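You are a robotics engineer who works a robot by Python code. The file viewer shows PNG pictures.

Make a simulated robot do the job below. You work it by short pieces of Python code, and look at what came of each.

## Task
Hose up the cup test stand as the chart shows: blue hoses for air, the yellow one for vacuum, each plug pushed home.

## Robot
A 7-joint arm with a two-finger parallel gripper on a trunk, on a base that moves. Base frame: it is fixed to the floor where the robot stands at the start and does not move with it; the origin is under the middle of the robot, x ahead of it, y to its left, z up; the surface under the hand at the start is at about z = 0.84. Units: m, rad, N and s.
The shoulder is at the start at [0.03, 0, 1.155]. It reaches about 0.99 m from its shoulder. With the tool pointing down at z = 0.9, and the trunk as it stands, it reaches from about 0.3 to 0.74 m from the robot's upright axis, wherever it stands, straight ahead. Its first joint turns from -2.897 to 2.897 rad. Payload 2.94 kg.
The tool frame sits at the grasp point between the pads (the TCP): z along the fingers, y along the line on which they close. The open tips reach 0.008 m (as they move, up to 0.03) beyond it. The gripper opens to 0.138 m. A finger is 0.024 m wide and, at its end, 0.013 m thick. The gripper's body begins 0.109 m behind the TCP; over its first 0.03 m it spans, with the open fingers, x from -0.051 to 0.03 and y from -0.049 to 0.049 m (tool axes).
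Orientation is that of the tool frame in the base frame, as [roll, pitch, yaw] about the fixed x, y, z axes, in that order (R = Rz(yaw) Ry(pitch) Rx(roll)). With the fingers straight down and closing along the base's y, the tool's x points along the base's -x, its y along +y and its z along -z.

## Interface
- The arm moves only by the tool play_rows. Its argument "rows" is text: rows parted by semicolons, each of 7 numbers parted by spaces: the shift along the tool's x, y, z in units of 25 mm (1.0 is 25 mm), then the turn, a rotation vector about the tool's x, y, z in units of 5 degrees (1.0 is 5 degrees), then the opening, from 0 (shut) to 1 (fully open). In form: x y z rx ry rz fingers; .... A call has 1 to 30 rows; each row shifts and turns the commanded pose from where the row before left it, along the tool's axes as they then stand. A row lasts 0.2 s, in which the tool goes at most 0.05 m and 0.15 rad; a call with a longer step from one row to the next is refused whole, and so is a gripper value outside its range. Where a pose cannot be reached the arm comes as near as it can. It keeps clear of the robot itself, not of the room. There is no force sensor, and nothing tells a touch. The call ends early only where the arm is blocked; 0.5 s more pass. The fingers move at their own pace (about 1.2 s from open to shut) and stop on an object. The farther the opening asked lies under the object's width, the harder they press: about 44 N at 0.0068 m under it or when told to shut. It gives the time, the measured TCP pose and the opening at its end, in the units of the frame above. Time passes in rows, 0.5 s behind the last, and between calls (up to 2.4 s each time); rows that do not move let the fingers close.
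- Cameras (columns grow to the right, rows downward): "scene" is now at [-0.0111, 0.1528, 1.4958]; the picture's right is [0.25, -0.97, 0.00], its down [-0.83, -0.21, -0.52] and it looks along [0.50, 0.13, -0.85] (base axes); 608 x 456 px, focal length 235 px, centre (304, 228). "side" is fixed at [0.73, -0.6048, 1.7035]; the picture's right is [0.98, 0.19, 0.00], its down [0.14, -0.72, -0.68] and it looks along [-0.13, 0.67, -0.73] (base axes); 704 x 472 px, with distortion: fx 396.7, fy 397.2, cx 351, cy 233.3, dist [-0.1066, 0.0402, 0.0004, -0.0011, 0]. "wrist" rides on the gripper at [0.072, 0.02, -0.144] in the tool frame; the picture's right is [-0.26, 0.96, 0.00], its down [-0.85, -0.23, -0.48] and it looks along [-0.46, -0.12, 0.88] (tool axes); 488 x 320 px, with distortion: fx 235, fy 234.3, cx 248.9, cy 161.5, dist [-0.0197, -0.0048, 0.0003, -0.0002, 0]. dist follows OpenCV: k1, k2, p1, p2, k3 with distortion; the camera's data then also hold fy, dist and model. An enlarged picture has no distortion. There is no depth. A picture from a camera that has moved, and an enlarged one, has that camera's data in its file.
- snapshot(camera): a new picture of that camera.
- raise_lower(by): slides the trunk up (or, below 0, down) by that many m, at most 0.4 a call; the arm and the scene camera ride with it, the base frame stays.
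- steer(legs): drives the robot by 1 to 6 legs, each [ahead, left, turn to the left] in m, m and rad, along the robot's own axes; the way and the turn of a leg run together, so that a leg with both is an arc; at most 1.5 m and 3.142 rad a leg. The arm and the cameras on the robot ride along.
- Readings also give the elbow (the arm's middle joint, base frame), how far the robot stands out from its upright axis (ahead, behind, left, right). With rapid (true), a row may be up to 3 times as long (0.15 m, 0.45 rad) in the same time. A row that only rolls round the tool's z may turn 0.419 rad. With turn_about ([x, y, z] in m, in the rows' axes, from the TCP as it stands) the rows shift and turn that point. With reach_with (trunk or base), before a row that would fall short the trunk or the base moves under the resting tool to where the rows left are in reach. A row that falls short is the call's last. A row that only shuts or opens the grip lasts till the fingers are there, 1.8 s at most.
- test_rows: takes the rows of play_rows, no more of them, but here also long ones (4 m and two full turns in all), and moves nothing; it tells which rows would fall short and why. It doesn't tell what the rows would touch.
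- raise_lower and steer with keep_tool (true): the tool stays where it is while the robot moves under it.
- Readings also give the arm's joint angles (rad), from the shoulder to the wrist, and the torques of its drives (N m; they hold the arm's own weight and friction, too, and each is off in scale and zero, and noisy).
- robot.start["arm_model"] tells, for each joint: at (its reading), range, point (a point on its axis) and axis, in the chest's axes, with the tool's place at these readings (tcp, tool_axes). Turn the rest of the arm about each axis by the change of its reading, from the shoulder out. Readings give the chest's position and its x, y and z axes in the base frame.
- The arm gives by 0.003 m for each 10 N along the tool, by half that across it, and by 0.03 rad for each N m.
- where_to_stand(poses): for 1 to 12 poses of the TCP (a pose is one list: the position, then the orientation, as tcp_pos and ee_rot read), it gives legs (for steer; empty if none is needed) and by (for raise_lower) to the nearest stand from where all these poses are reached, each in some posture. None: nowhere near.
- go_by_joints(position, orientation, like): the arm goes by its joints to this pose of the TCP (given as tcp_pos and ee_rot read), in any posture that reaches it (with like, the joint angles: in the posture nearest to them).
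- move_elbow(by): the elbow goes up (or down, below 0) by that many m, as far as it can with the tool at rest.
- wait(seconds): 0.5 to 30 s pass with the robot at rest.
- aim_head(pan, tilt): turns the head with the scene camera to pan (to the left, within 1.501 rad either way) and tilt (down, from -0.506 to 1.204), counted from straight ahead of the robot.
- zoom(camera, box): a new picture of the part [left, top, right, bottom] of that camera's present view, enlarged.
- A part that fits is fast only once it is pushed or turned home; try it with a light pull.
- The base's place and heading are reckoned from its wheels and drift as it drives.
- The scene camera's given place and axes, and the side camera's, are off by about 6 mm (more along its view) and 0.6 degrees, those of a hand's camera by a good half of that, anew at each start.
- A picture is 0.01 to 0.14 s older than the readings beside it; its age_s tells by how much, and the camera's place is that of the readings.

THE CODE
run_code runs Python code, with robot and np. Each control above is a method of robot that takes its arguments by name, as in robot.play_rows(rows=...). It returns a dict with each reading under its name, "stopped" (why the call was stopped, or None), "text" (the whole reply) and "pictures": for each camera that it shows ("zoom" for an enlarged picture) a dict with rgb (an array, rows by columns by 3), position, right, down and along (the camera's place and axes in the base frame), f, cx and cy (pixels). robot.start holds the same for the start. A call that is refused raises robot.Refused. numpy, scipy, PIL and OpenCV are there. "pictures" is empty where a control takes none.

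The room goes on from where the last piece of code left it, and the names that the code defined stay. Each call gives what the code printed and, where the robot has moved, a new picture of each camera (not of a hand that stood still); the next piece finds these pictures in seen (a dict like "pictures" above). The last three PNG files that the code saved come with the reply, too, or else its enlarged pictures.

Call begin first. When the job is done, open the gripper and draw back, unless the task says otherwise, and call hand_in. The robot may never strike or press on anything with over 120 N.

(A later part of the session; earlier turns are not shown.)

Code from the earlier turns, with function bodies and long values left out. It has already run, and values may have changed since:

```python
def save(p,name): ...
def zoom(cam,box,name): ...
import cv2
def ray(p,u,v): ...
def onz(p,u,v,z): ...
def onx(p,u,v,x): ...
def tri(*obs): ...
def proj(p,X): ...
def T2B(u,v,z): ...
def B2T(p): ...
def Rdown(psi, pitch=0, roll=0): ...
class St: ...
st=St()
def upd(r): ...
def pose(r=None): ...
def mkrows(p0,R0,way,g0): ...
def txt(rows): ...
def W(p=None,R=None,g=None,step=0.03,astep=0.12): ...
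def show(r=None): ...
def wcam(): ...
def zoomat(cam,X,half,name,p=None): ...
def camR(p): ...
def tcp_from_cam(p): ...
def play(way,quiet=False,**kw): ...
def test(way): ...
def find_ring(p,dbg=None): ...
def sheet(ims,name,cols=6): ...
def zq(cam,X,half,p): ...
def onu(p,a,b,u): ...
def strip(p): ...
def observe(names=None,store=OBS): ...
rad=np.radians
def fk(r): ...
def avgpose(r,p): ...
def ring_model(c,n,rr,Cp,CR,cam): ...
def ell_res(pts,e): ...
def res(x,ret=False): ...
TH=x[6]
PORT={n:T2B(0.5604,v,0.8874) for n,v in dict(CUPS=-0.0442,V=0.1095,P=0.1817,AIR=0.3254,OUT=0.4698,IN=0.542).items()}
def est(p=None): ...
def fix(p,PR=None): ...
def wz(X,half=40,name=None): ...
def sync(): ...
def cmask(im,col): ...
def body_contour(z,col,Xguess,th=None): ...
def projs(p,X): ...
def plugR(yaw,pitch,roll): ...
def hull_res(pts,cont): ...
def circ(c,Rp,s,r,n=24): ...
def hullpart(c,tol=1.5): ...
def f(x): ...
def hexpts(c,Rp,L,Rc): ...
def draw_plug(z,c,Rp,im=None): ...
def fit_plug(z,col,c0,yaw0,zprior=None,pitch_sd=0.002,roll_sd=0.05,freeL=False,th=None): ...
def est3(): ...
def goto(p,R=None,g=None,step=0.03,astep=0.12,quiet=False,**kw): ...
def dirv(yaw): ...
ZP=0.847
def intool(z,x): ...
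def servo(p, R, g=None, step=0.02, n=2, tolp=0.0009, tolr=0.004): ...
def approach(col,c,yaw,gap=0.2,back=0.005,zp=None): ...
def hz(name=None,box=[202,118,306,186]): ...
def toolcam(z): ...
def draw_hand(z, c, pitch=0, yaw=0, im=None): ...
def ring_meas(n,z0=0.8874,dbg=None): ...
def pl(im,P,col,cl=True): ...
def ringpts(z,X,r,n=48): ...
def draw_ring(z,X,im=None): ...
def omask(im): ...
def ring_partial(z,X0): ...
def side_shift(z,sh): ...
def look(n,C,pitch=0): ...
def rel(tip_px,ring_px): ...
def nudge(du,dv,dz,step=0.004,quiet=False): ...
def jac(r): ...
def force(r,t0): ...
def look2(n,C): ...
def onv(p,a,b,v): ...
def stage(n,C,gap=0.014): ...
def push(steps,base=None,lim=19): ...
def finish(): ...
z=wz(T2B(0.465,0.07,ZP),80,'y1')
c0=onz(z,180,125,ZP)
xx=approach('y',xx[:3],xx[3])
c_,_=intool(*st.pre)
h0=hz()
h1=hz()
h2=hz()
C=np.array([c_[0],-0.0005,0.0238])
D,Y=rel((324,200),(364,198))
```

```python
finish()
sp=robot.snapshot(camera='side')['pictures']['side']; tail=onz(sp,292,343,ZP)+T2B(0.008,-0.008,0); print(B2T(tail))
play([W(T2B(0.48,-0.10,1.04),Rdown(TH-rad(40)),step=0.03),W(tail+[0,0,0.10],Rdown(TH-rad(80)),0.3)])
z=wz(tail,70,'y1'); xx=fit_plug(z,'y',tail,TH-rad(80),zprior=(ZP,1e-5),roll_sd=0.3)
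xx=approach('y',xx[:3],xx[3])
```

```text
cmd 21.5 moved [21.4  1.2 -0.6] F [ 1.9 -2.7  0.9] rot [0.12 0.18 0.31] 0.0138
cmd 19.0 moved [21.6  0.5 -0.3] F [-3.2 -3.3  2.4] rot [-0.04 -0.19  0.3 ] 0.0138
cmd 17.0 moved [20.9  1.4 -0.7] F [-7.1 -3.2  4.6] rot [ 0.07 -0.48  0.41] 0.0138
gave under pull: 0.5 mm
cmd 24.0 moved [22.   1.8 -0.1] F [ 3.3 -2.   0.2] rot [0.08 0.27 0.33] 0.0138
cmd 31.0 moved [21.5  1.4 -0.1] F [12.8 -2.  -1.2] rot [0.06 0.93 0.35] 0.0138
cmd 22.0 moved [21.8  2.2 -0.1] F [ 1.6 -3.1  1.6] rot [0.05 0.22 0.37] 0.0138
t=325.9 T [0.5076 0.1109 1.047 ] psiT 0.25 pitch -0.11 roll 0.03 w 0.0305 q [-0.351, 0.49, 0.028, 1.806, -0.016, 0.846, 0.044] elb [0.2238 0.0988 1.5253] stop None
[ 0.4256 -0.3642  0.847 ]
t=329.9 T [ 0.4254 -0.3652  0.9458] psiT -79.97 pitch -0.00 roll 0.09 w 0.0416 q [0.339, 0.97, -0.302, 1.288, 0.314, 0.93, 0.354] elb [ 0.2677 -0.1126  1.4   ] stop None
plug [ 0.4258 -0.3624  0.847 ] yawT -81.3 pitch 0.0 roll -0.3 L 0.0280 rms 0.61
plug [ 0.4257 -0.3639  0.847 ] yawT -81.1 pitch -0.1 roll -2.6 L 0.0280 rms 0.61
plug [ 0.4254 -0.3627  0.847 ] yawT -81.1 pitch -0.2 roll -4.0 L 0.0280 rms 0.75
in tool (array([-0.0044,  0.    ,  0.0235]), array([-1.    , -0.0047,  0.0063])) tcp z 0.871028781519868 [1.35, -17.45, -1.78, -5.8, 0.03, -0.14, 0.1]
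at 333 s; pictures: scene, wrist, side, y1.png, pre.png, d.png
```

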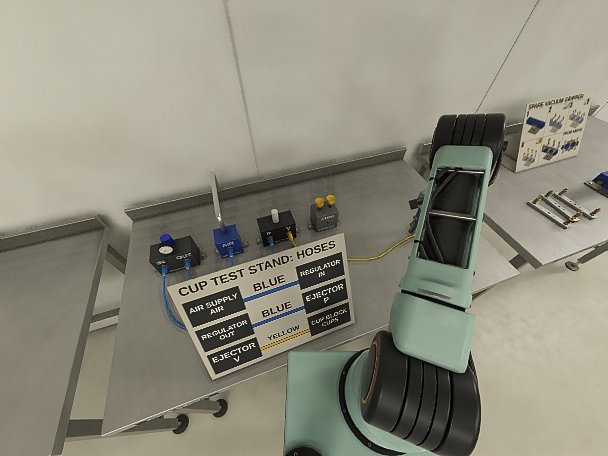

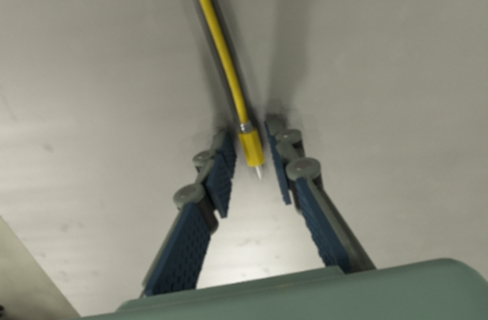

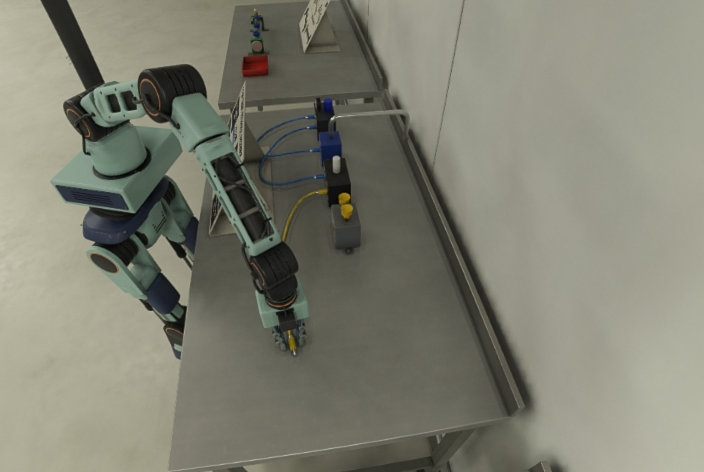

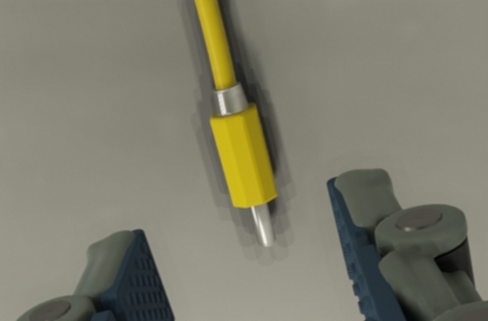

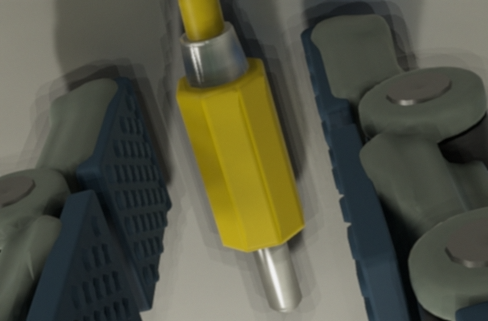

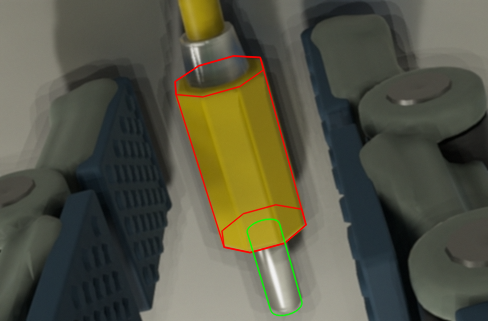

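```python
c_,_=intool(*st.pre)
goto(st.cp+st.cR@[-0.0005,c_[1]+0.0003,-0.0003],quiet=True,step=0.003)
h0=hz(); goto(None,None,0.0); h1=hz()
play([W(st.cp+T2B(0.0,0.01,0.04),step=0.012),W(T2B(0.47,-0.26,0.925),Rdown(TH-rad(45)),step=0.012,astep=0.08),W(T2B(0.50,-0.15,0.925),Rdown(TH-rad(10)),step=0.012,astep=0.08),W(T2B(0.505,-0.055,0.92),Rdown(TH),step=0.010,astep=0.08)])
h2=hz(); C=np.array([-0.0042,-0.0005,0.0238])
sheet([draw_hand(h0,C),draw_hand(h1,C),draw_hand(h2,C)],'d.png',3)
PORT['CUPS']=T2B(0.5618,-0.0443,0.8853)
stage('CUPS',C,0.010)
```

```text
t=334.6 T [ 0.4256 -0.3593  0.8705] psiT -80.89 pitch 0.17 roll -0.09 w 0.0142 q [0.342, 1.089, -0.278, 1.29, 0.339, 0.806, 0.361] elb [ 0.2785 -0.1228  1.3616] stop None
t=342.2 T [ 0.5037 -0.0545  0.9194] psiT 0.42 pitch 0.17 roll 0.03 w 0.0142 q [-0.037, 0.77, 0.003, 1.773, -0.005, 0.595, -0.298] elb [0.2876 0.0086 1.4584] stop None
t=344.6 T [ 0.5186 -0.044   0.9102] psiT -0.15 pitch 0.11 roll -0.09 w 0.0142 q [-0.065, 0.805, 0.002, 1.731, -0.002, 0.604, -0.267] elb [0.2983 0.0169 1.4529] stop None
wrist: ring on plane [ 0.5618 -0.0444  0.8847] off [ 0.     -0.1252 -0.6477] 2418
tip [ 0.5521 -0.0447  0.8858] port-tip [ 9.6598  0.4135 -0.4983]
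side pred ring [402.1025 231.5711] tip [362.461  235.7015] f 4652.8
at 345 s; pictures: scene, wrist, side, d.png, h.png, s.png
```

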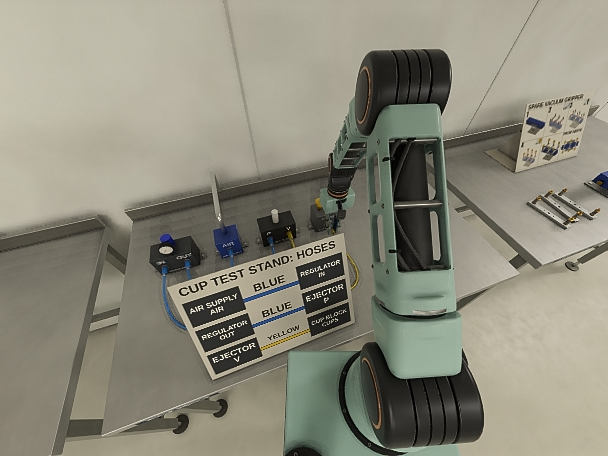

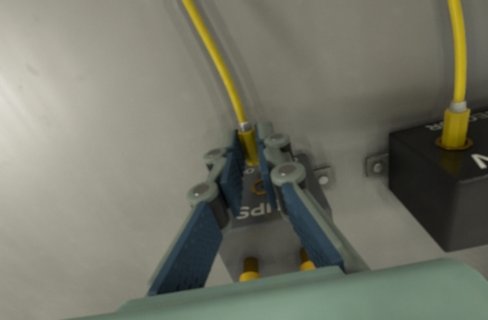

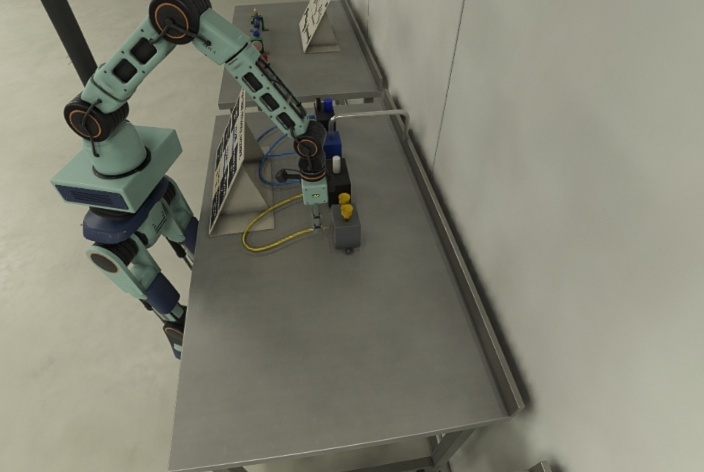

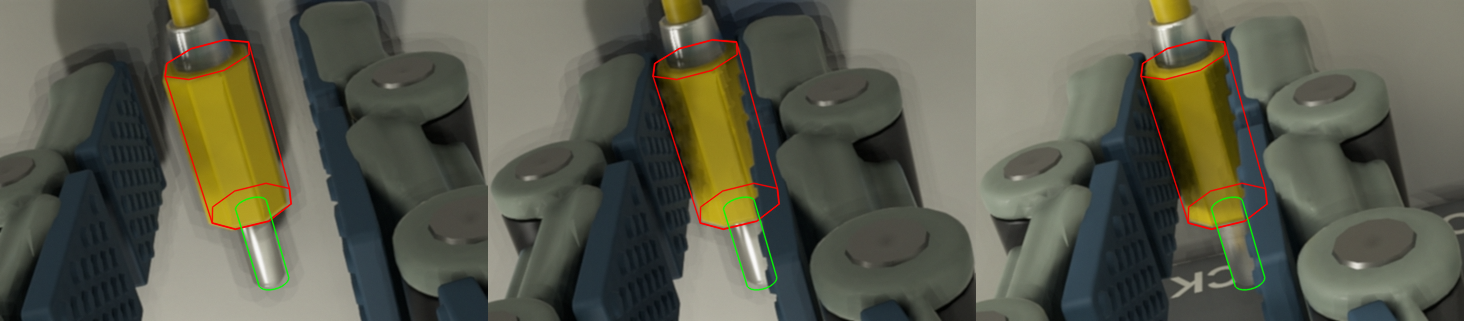

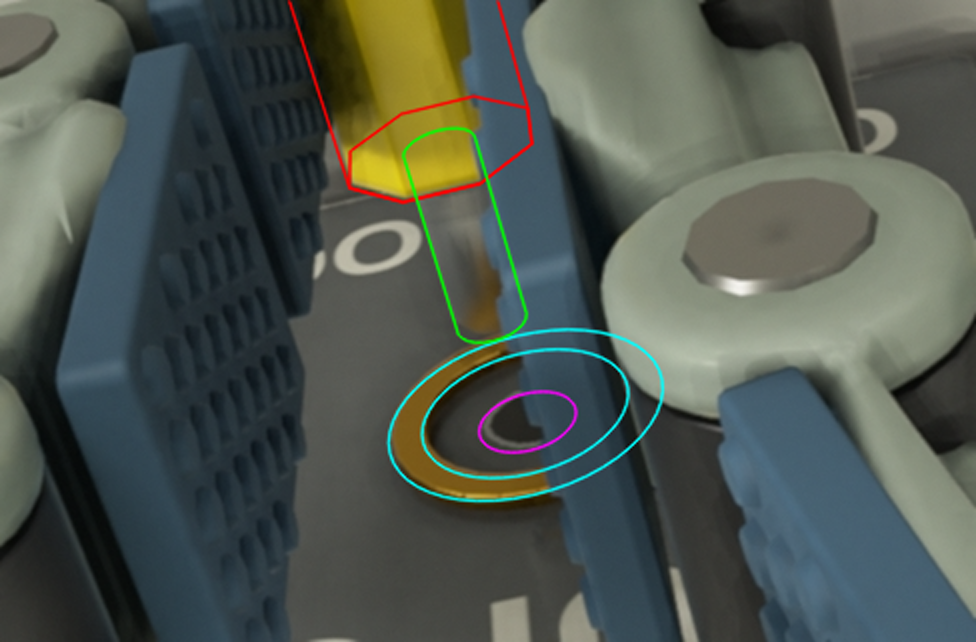

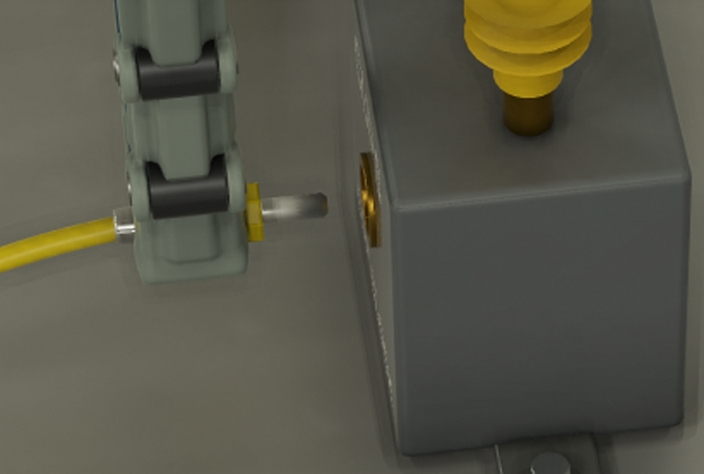

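```python
D,Y=rel((328,204.5),(366,200))
nudge(D[0]-0.005,D[1],D[2],quiet=True)
push([3,3,3,3,3,3,3,3,2,2,2,2,2,2])
look2('CUPS',C)
```

```text
port [ 0.5612 -0.0443  0.8855] port-tip mm [ 9.0978  0.3854 -0.3112] res [-0.3391  0.1731]
cmd 3.0 moved [ 4.6 -0.3  0.3] F [-0.  -0.2 -0.6] rot [-0.05 -0.11 -0.11] 0.0142
cmd 6.0 moved [7.9 0.4 0.8] F [-0.   0.   0.2] rot [-0.05 -0.08 -0.1 ] 0.0142
cmd 9.0 moved [ 8.7 -0.7  0.5] F [ 1.9 -1.2  0.5] rot [ 0.07  0.01 -0.05] 0.0142
cmd 12.0 moved [12.  -0.2  0.7] F [ 2.5 -1.4  0.4] rot [ 0.06  0.02 -0.02] 0.0142
cmd 15.0 moved [14.4  0.2  0.5] F [ 2.8 -2.2  0.4] rot [0.11 0.   0.08] 0.0142
cmd 18.0 moved [17.   0.3  1.3] F [ 4.1 -2.3 -0.2] rot [ 0.11 -0.    0.19] 0.0142
cmd 21.0 moved [18.4  0.5  0.8] F [ 6.8 -1.  -0.5] rot [0.11 0.16 0.08] 0.0142
cmd 24.0 moved [19.   0.6  1.2] F [ 8.7 -2.  -1.3] rot [0.09 0.36 0.08] 0.0142
cmd 26.0 moved [20.7  0.6  1.3] F [11.7 -1.7 -1.2] rot [0.18 0.61 0.12] 0.0142
cmd 28.0 moved [24.7  0.6  0.9] F [ 9.2 -2.1 -0.5] rot [-0.    0.38  0.18] 0.0142
cmd 30.0 moved [24.3  0.7  0.6] F [11.9 -2.9 -1.2] rot [0.04 0.55 0.18] 0.0142
cmd 32.0 moved [25.  -0.3  1.2] F [14.7 -2.7 -2.1] rot [0.07 0.6  0.2 ] 0.0142
cmd 34.0 moved [24.5  0.9  0.8] F [17.9 -2.1 -2.6] rot [0.09 0.89 0.14] 0.0142
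cmd 36.0 moved [24.2  0.3  1. ] F [19.3 -2.6 -2.5] rot [0.12 1.   0.11] 0.0142
force limit
at 352 s; pictures: scene, wrist, side, h.png, s.png
```

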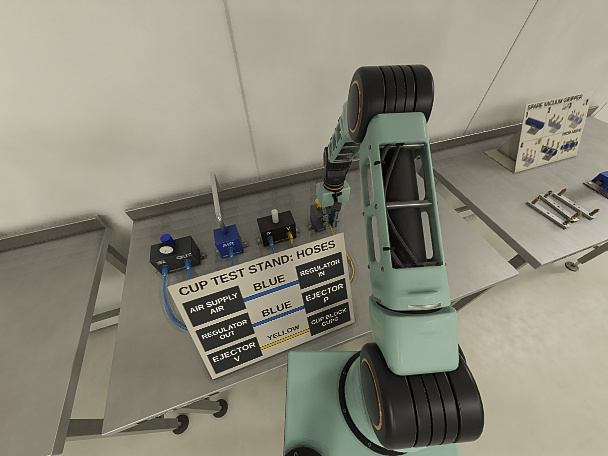

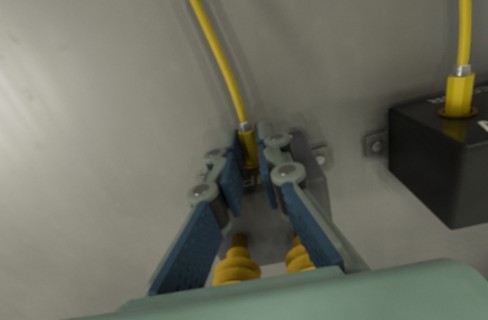

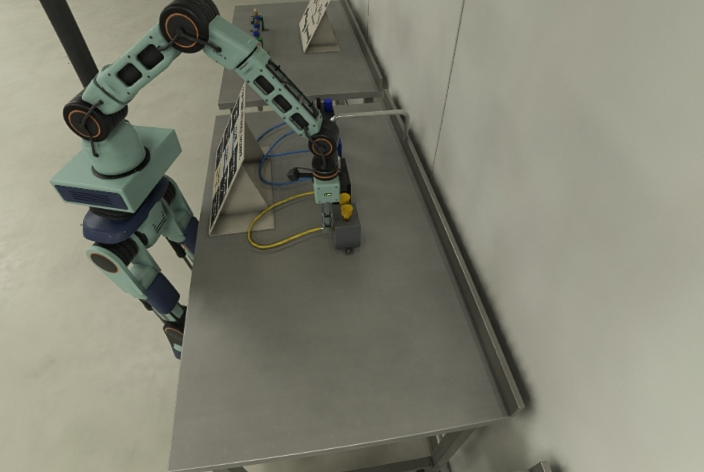

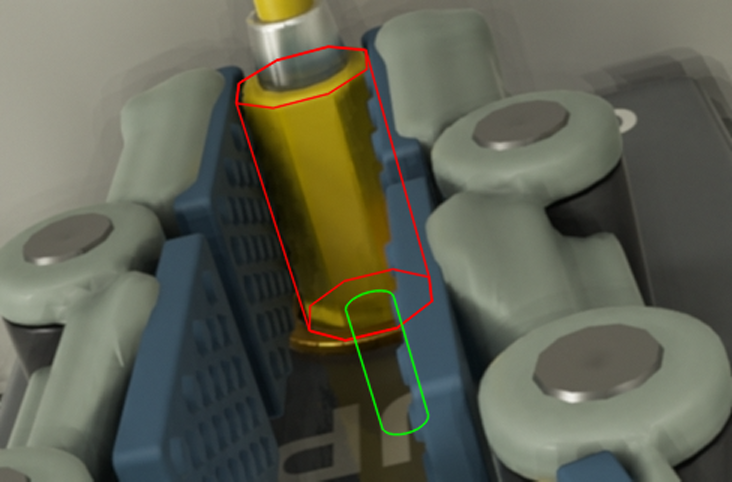

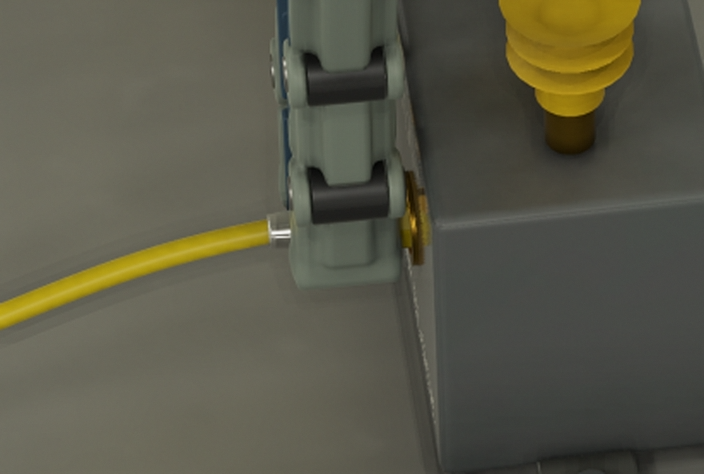

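```python
finish()
play([W(T2B(0.46,-0.15,1.15),None,1.0),W(T2B(0.38,-0.33,1.2))])
upd(robot.aim_head(pan=0.45,tilt=1.0)); upd(robot.wait(seconds=5))
sp=robot.snapshot(camera='side')['pictures']['side']
ims=[]
for n in ['IN','OUT','AIR','P','V','CUPS']:
    s=zq('side',PORT[n]-0.025*dirv(TH)+[0,0,0.008],30,sp); im=s['rgb'][130:350,170:520].copy(); cv2.putText(im,n,(5,22),0,0.7,(255,255,255),2); ims.append(im)
sheet(ims,'d.png',3)
zoom('side',[180,80,440,270],'y2')
sc=robot.snapshot(camera='scene')['pictures']['scene']; s=zq('scene',T2B(0.47,0.24,0.9),125,sc); save(s,'s.png')
```

```text
cmd 24.2 moved [23.7  0.4  1.2] F [ 3.5 -1.7  0.8] rot [0.01 0.06 0.18] 0.0142
cmd 21.7 moved [23.7  0.2  1.1] F [-1.4 -1.8  3.5] rot [-0.13 -0.28  0.16] 0.0142
cmd 19.7 moved [24.1 -0.1  0.4] F [-3.6 -2.6  3.7] rot [-0.12 -0.41  0.18] 0.0142
gave under pull: 0.1 mm
cmd 26.7 moved [24.   0.5  0.9] F [ 6.2 -3.2 -0.3] rot [0.06 0.11 0.33] 0.0142
cmd 33.7 moved [24.7  0.   1.7] F [16.  -3.1 -2.3] rot [0.14 0.7  0.21] 0.0142
cmd 24.7 moved [23.6  0.4  0.4] F [ 3.2 -3.1  0.6] rot [-0.02  0.02  0.29] 0.0142
t=360.1 T [ 0.5103 -0.0442  1.0497] psiT 0.25 pitch 0.63 roll -0.21 w 0.0307 q [-0.056, 0.525, 0.009, 1.74, -0.007, 0.866, -0.272] elb [0.2279 0.0333 1.5207] stop None
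t=363.2 T [ 0.3799 -0.3303  1.201 ] psiT 0.02 pitch 0.29 roll -0.15 w 0.1381 q [0.468, 0.506, -0.105, 1.309, 0.056, 1.325, -0.911] elb [ 0.1665 -0.0595  1.5261] stop None
at 369 s; pictures: scene, wrist, side, d.png, y2.png, s.png
```

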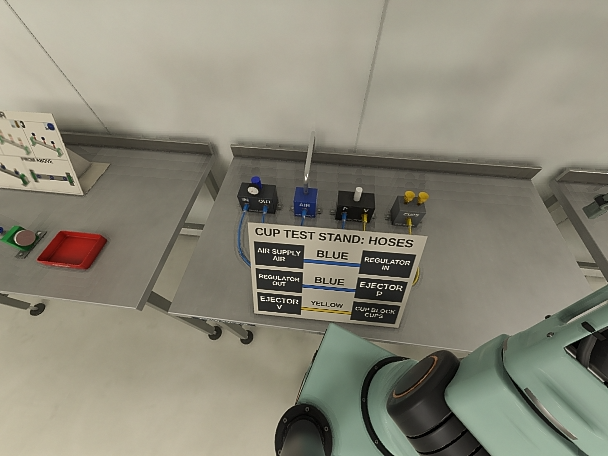

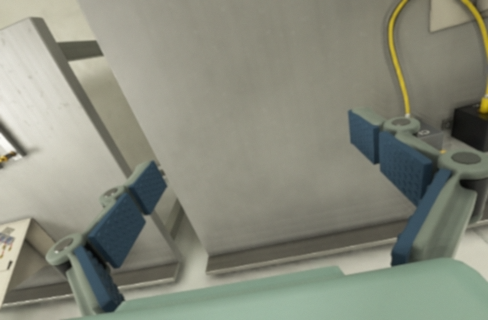

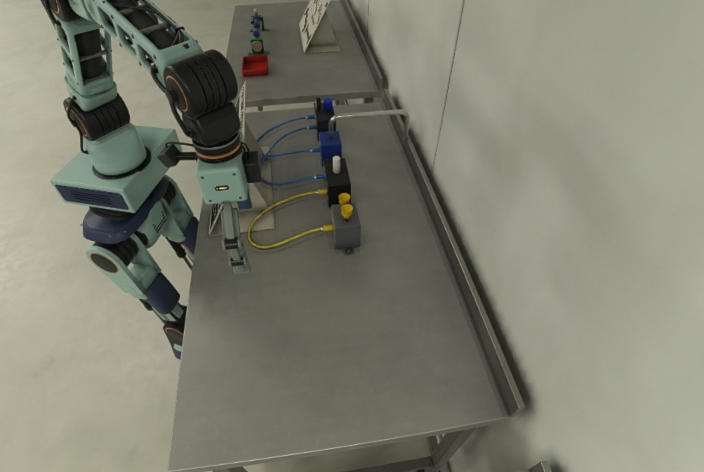

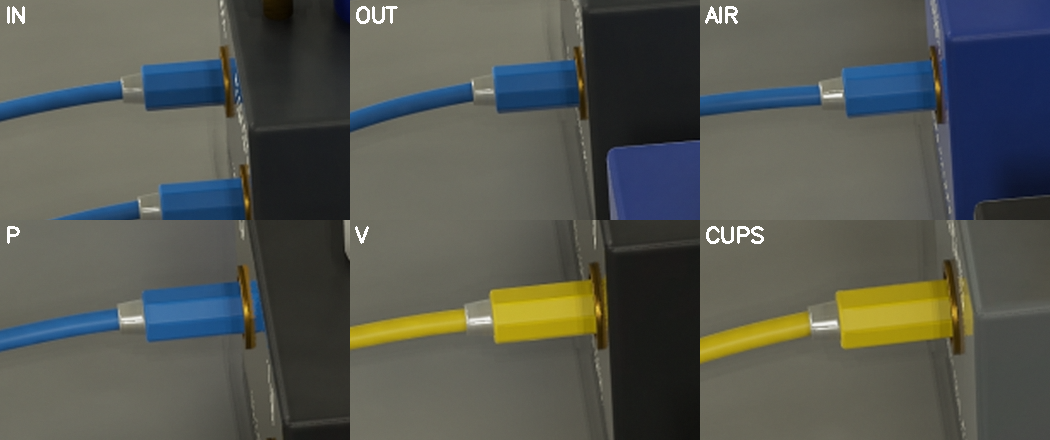

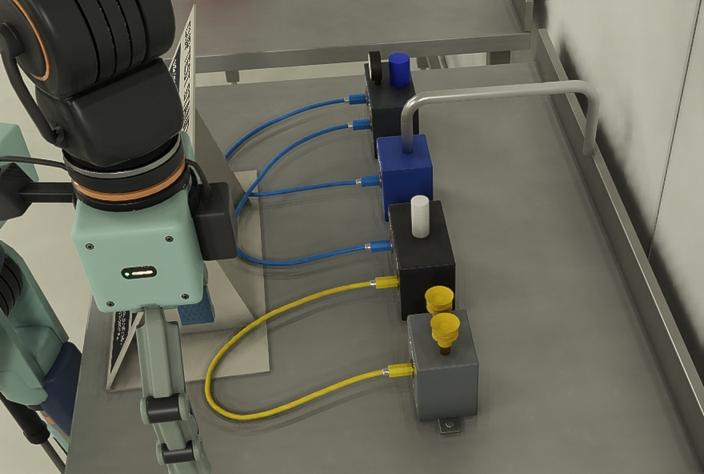

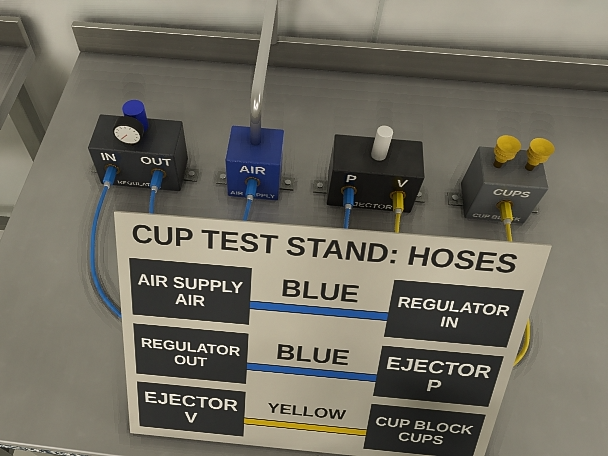

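Request:
hand_in()

```text
Handed in.
```

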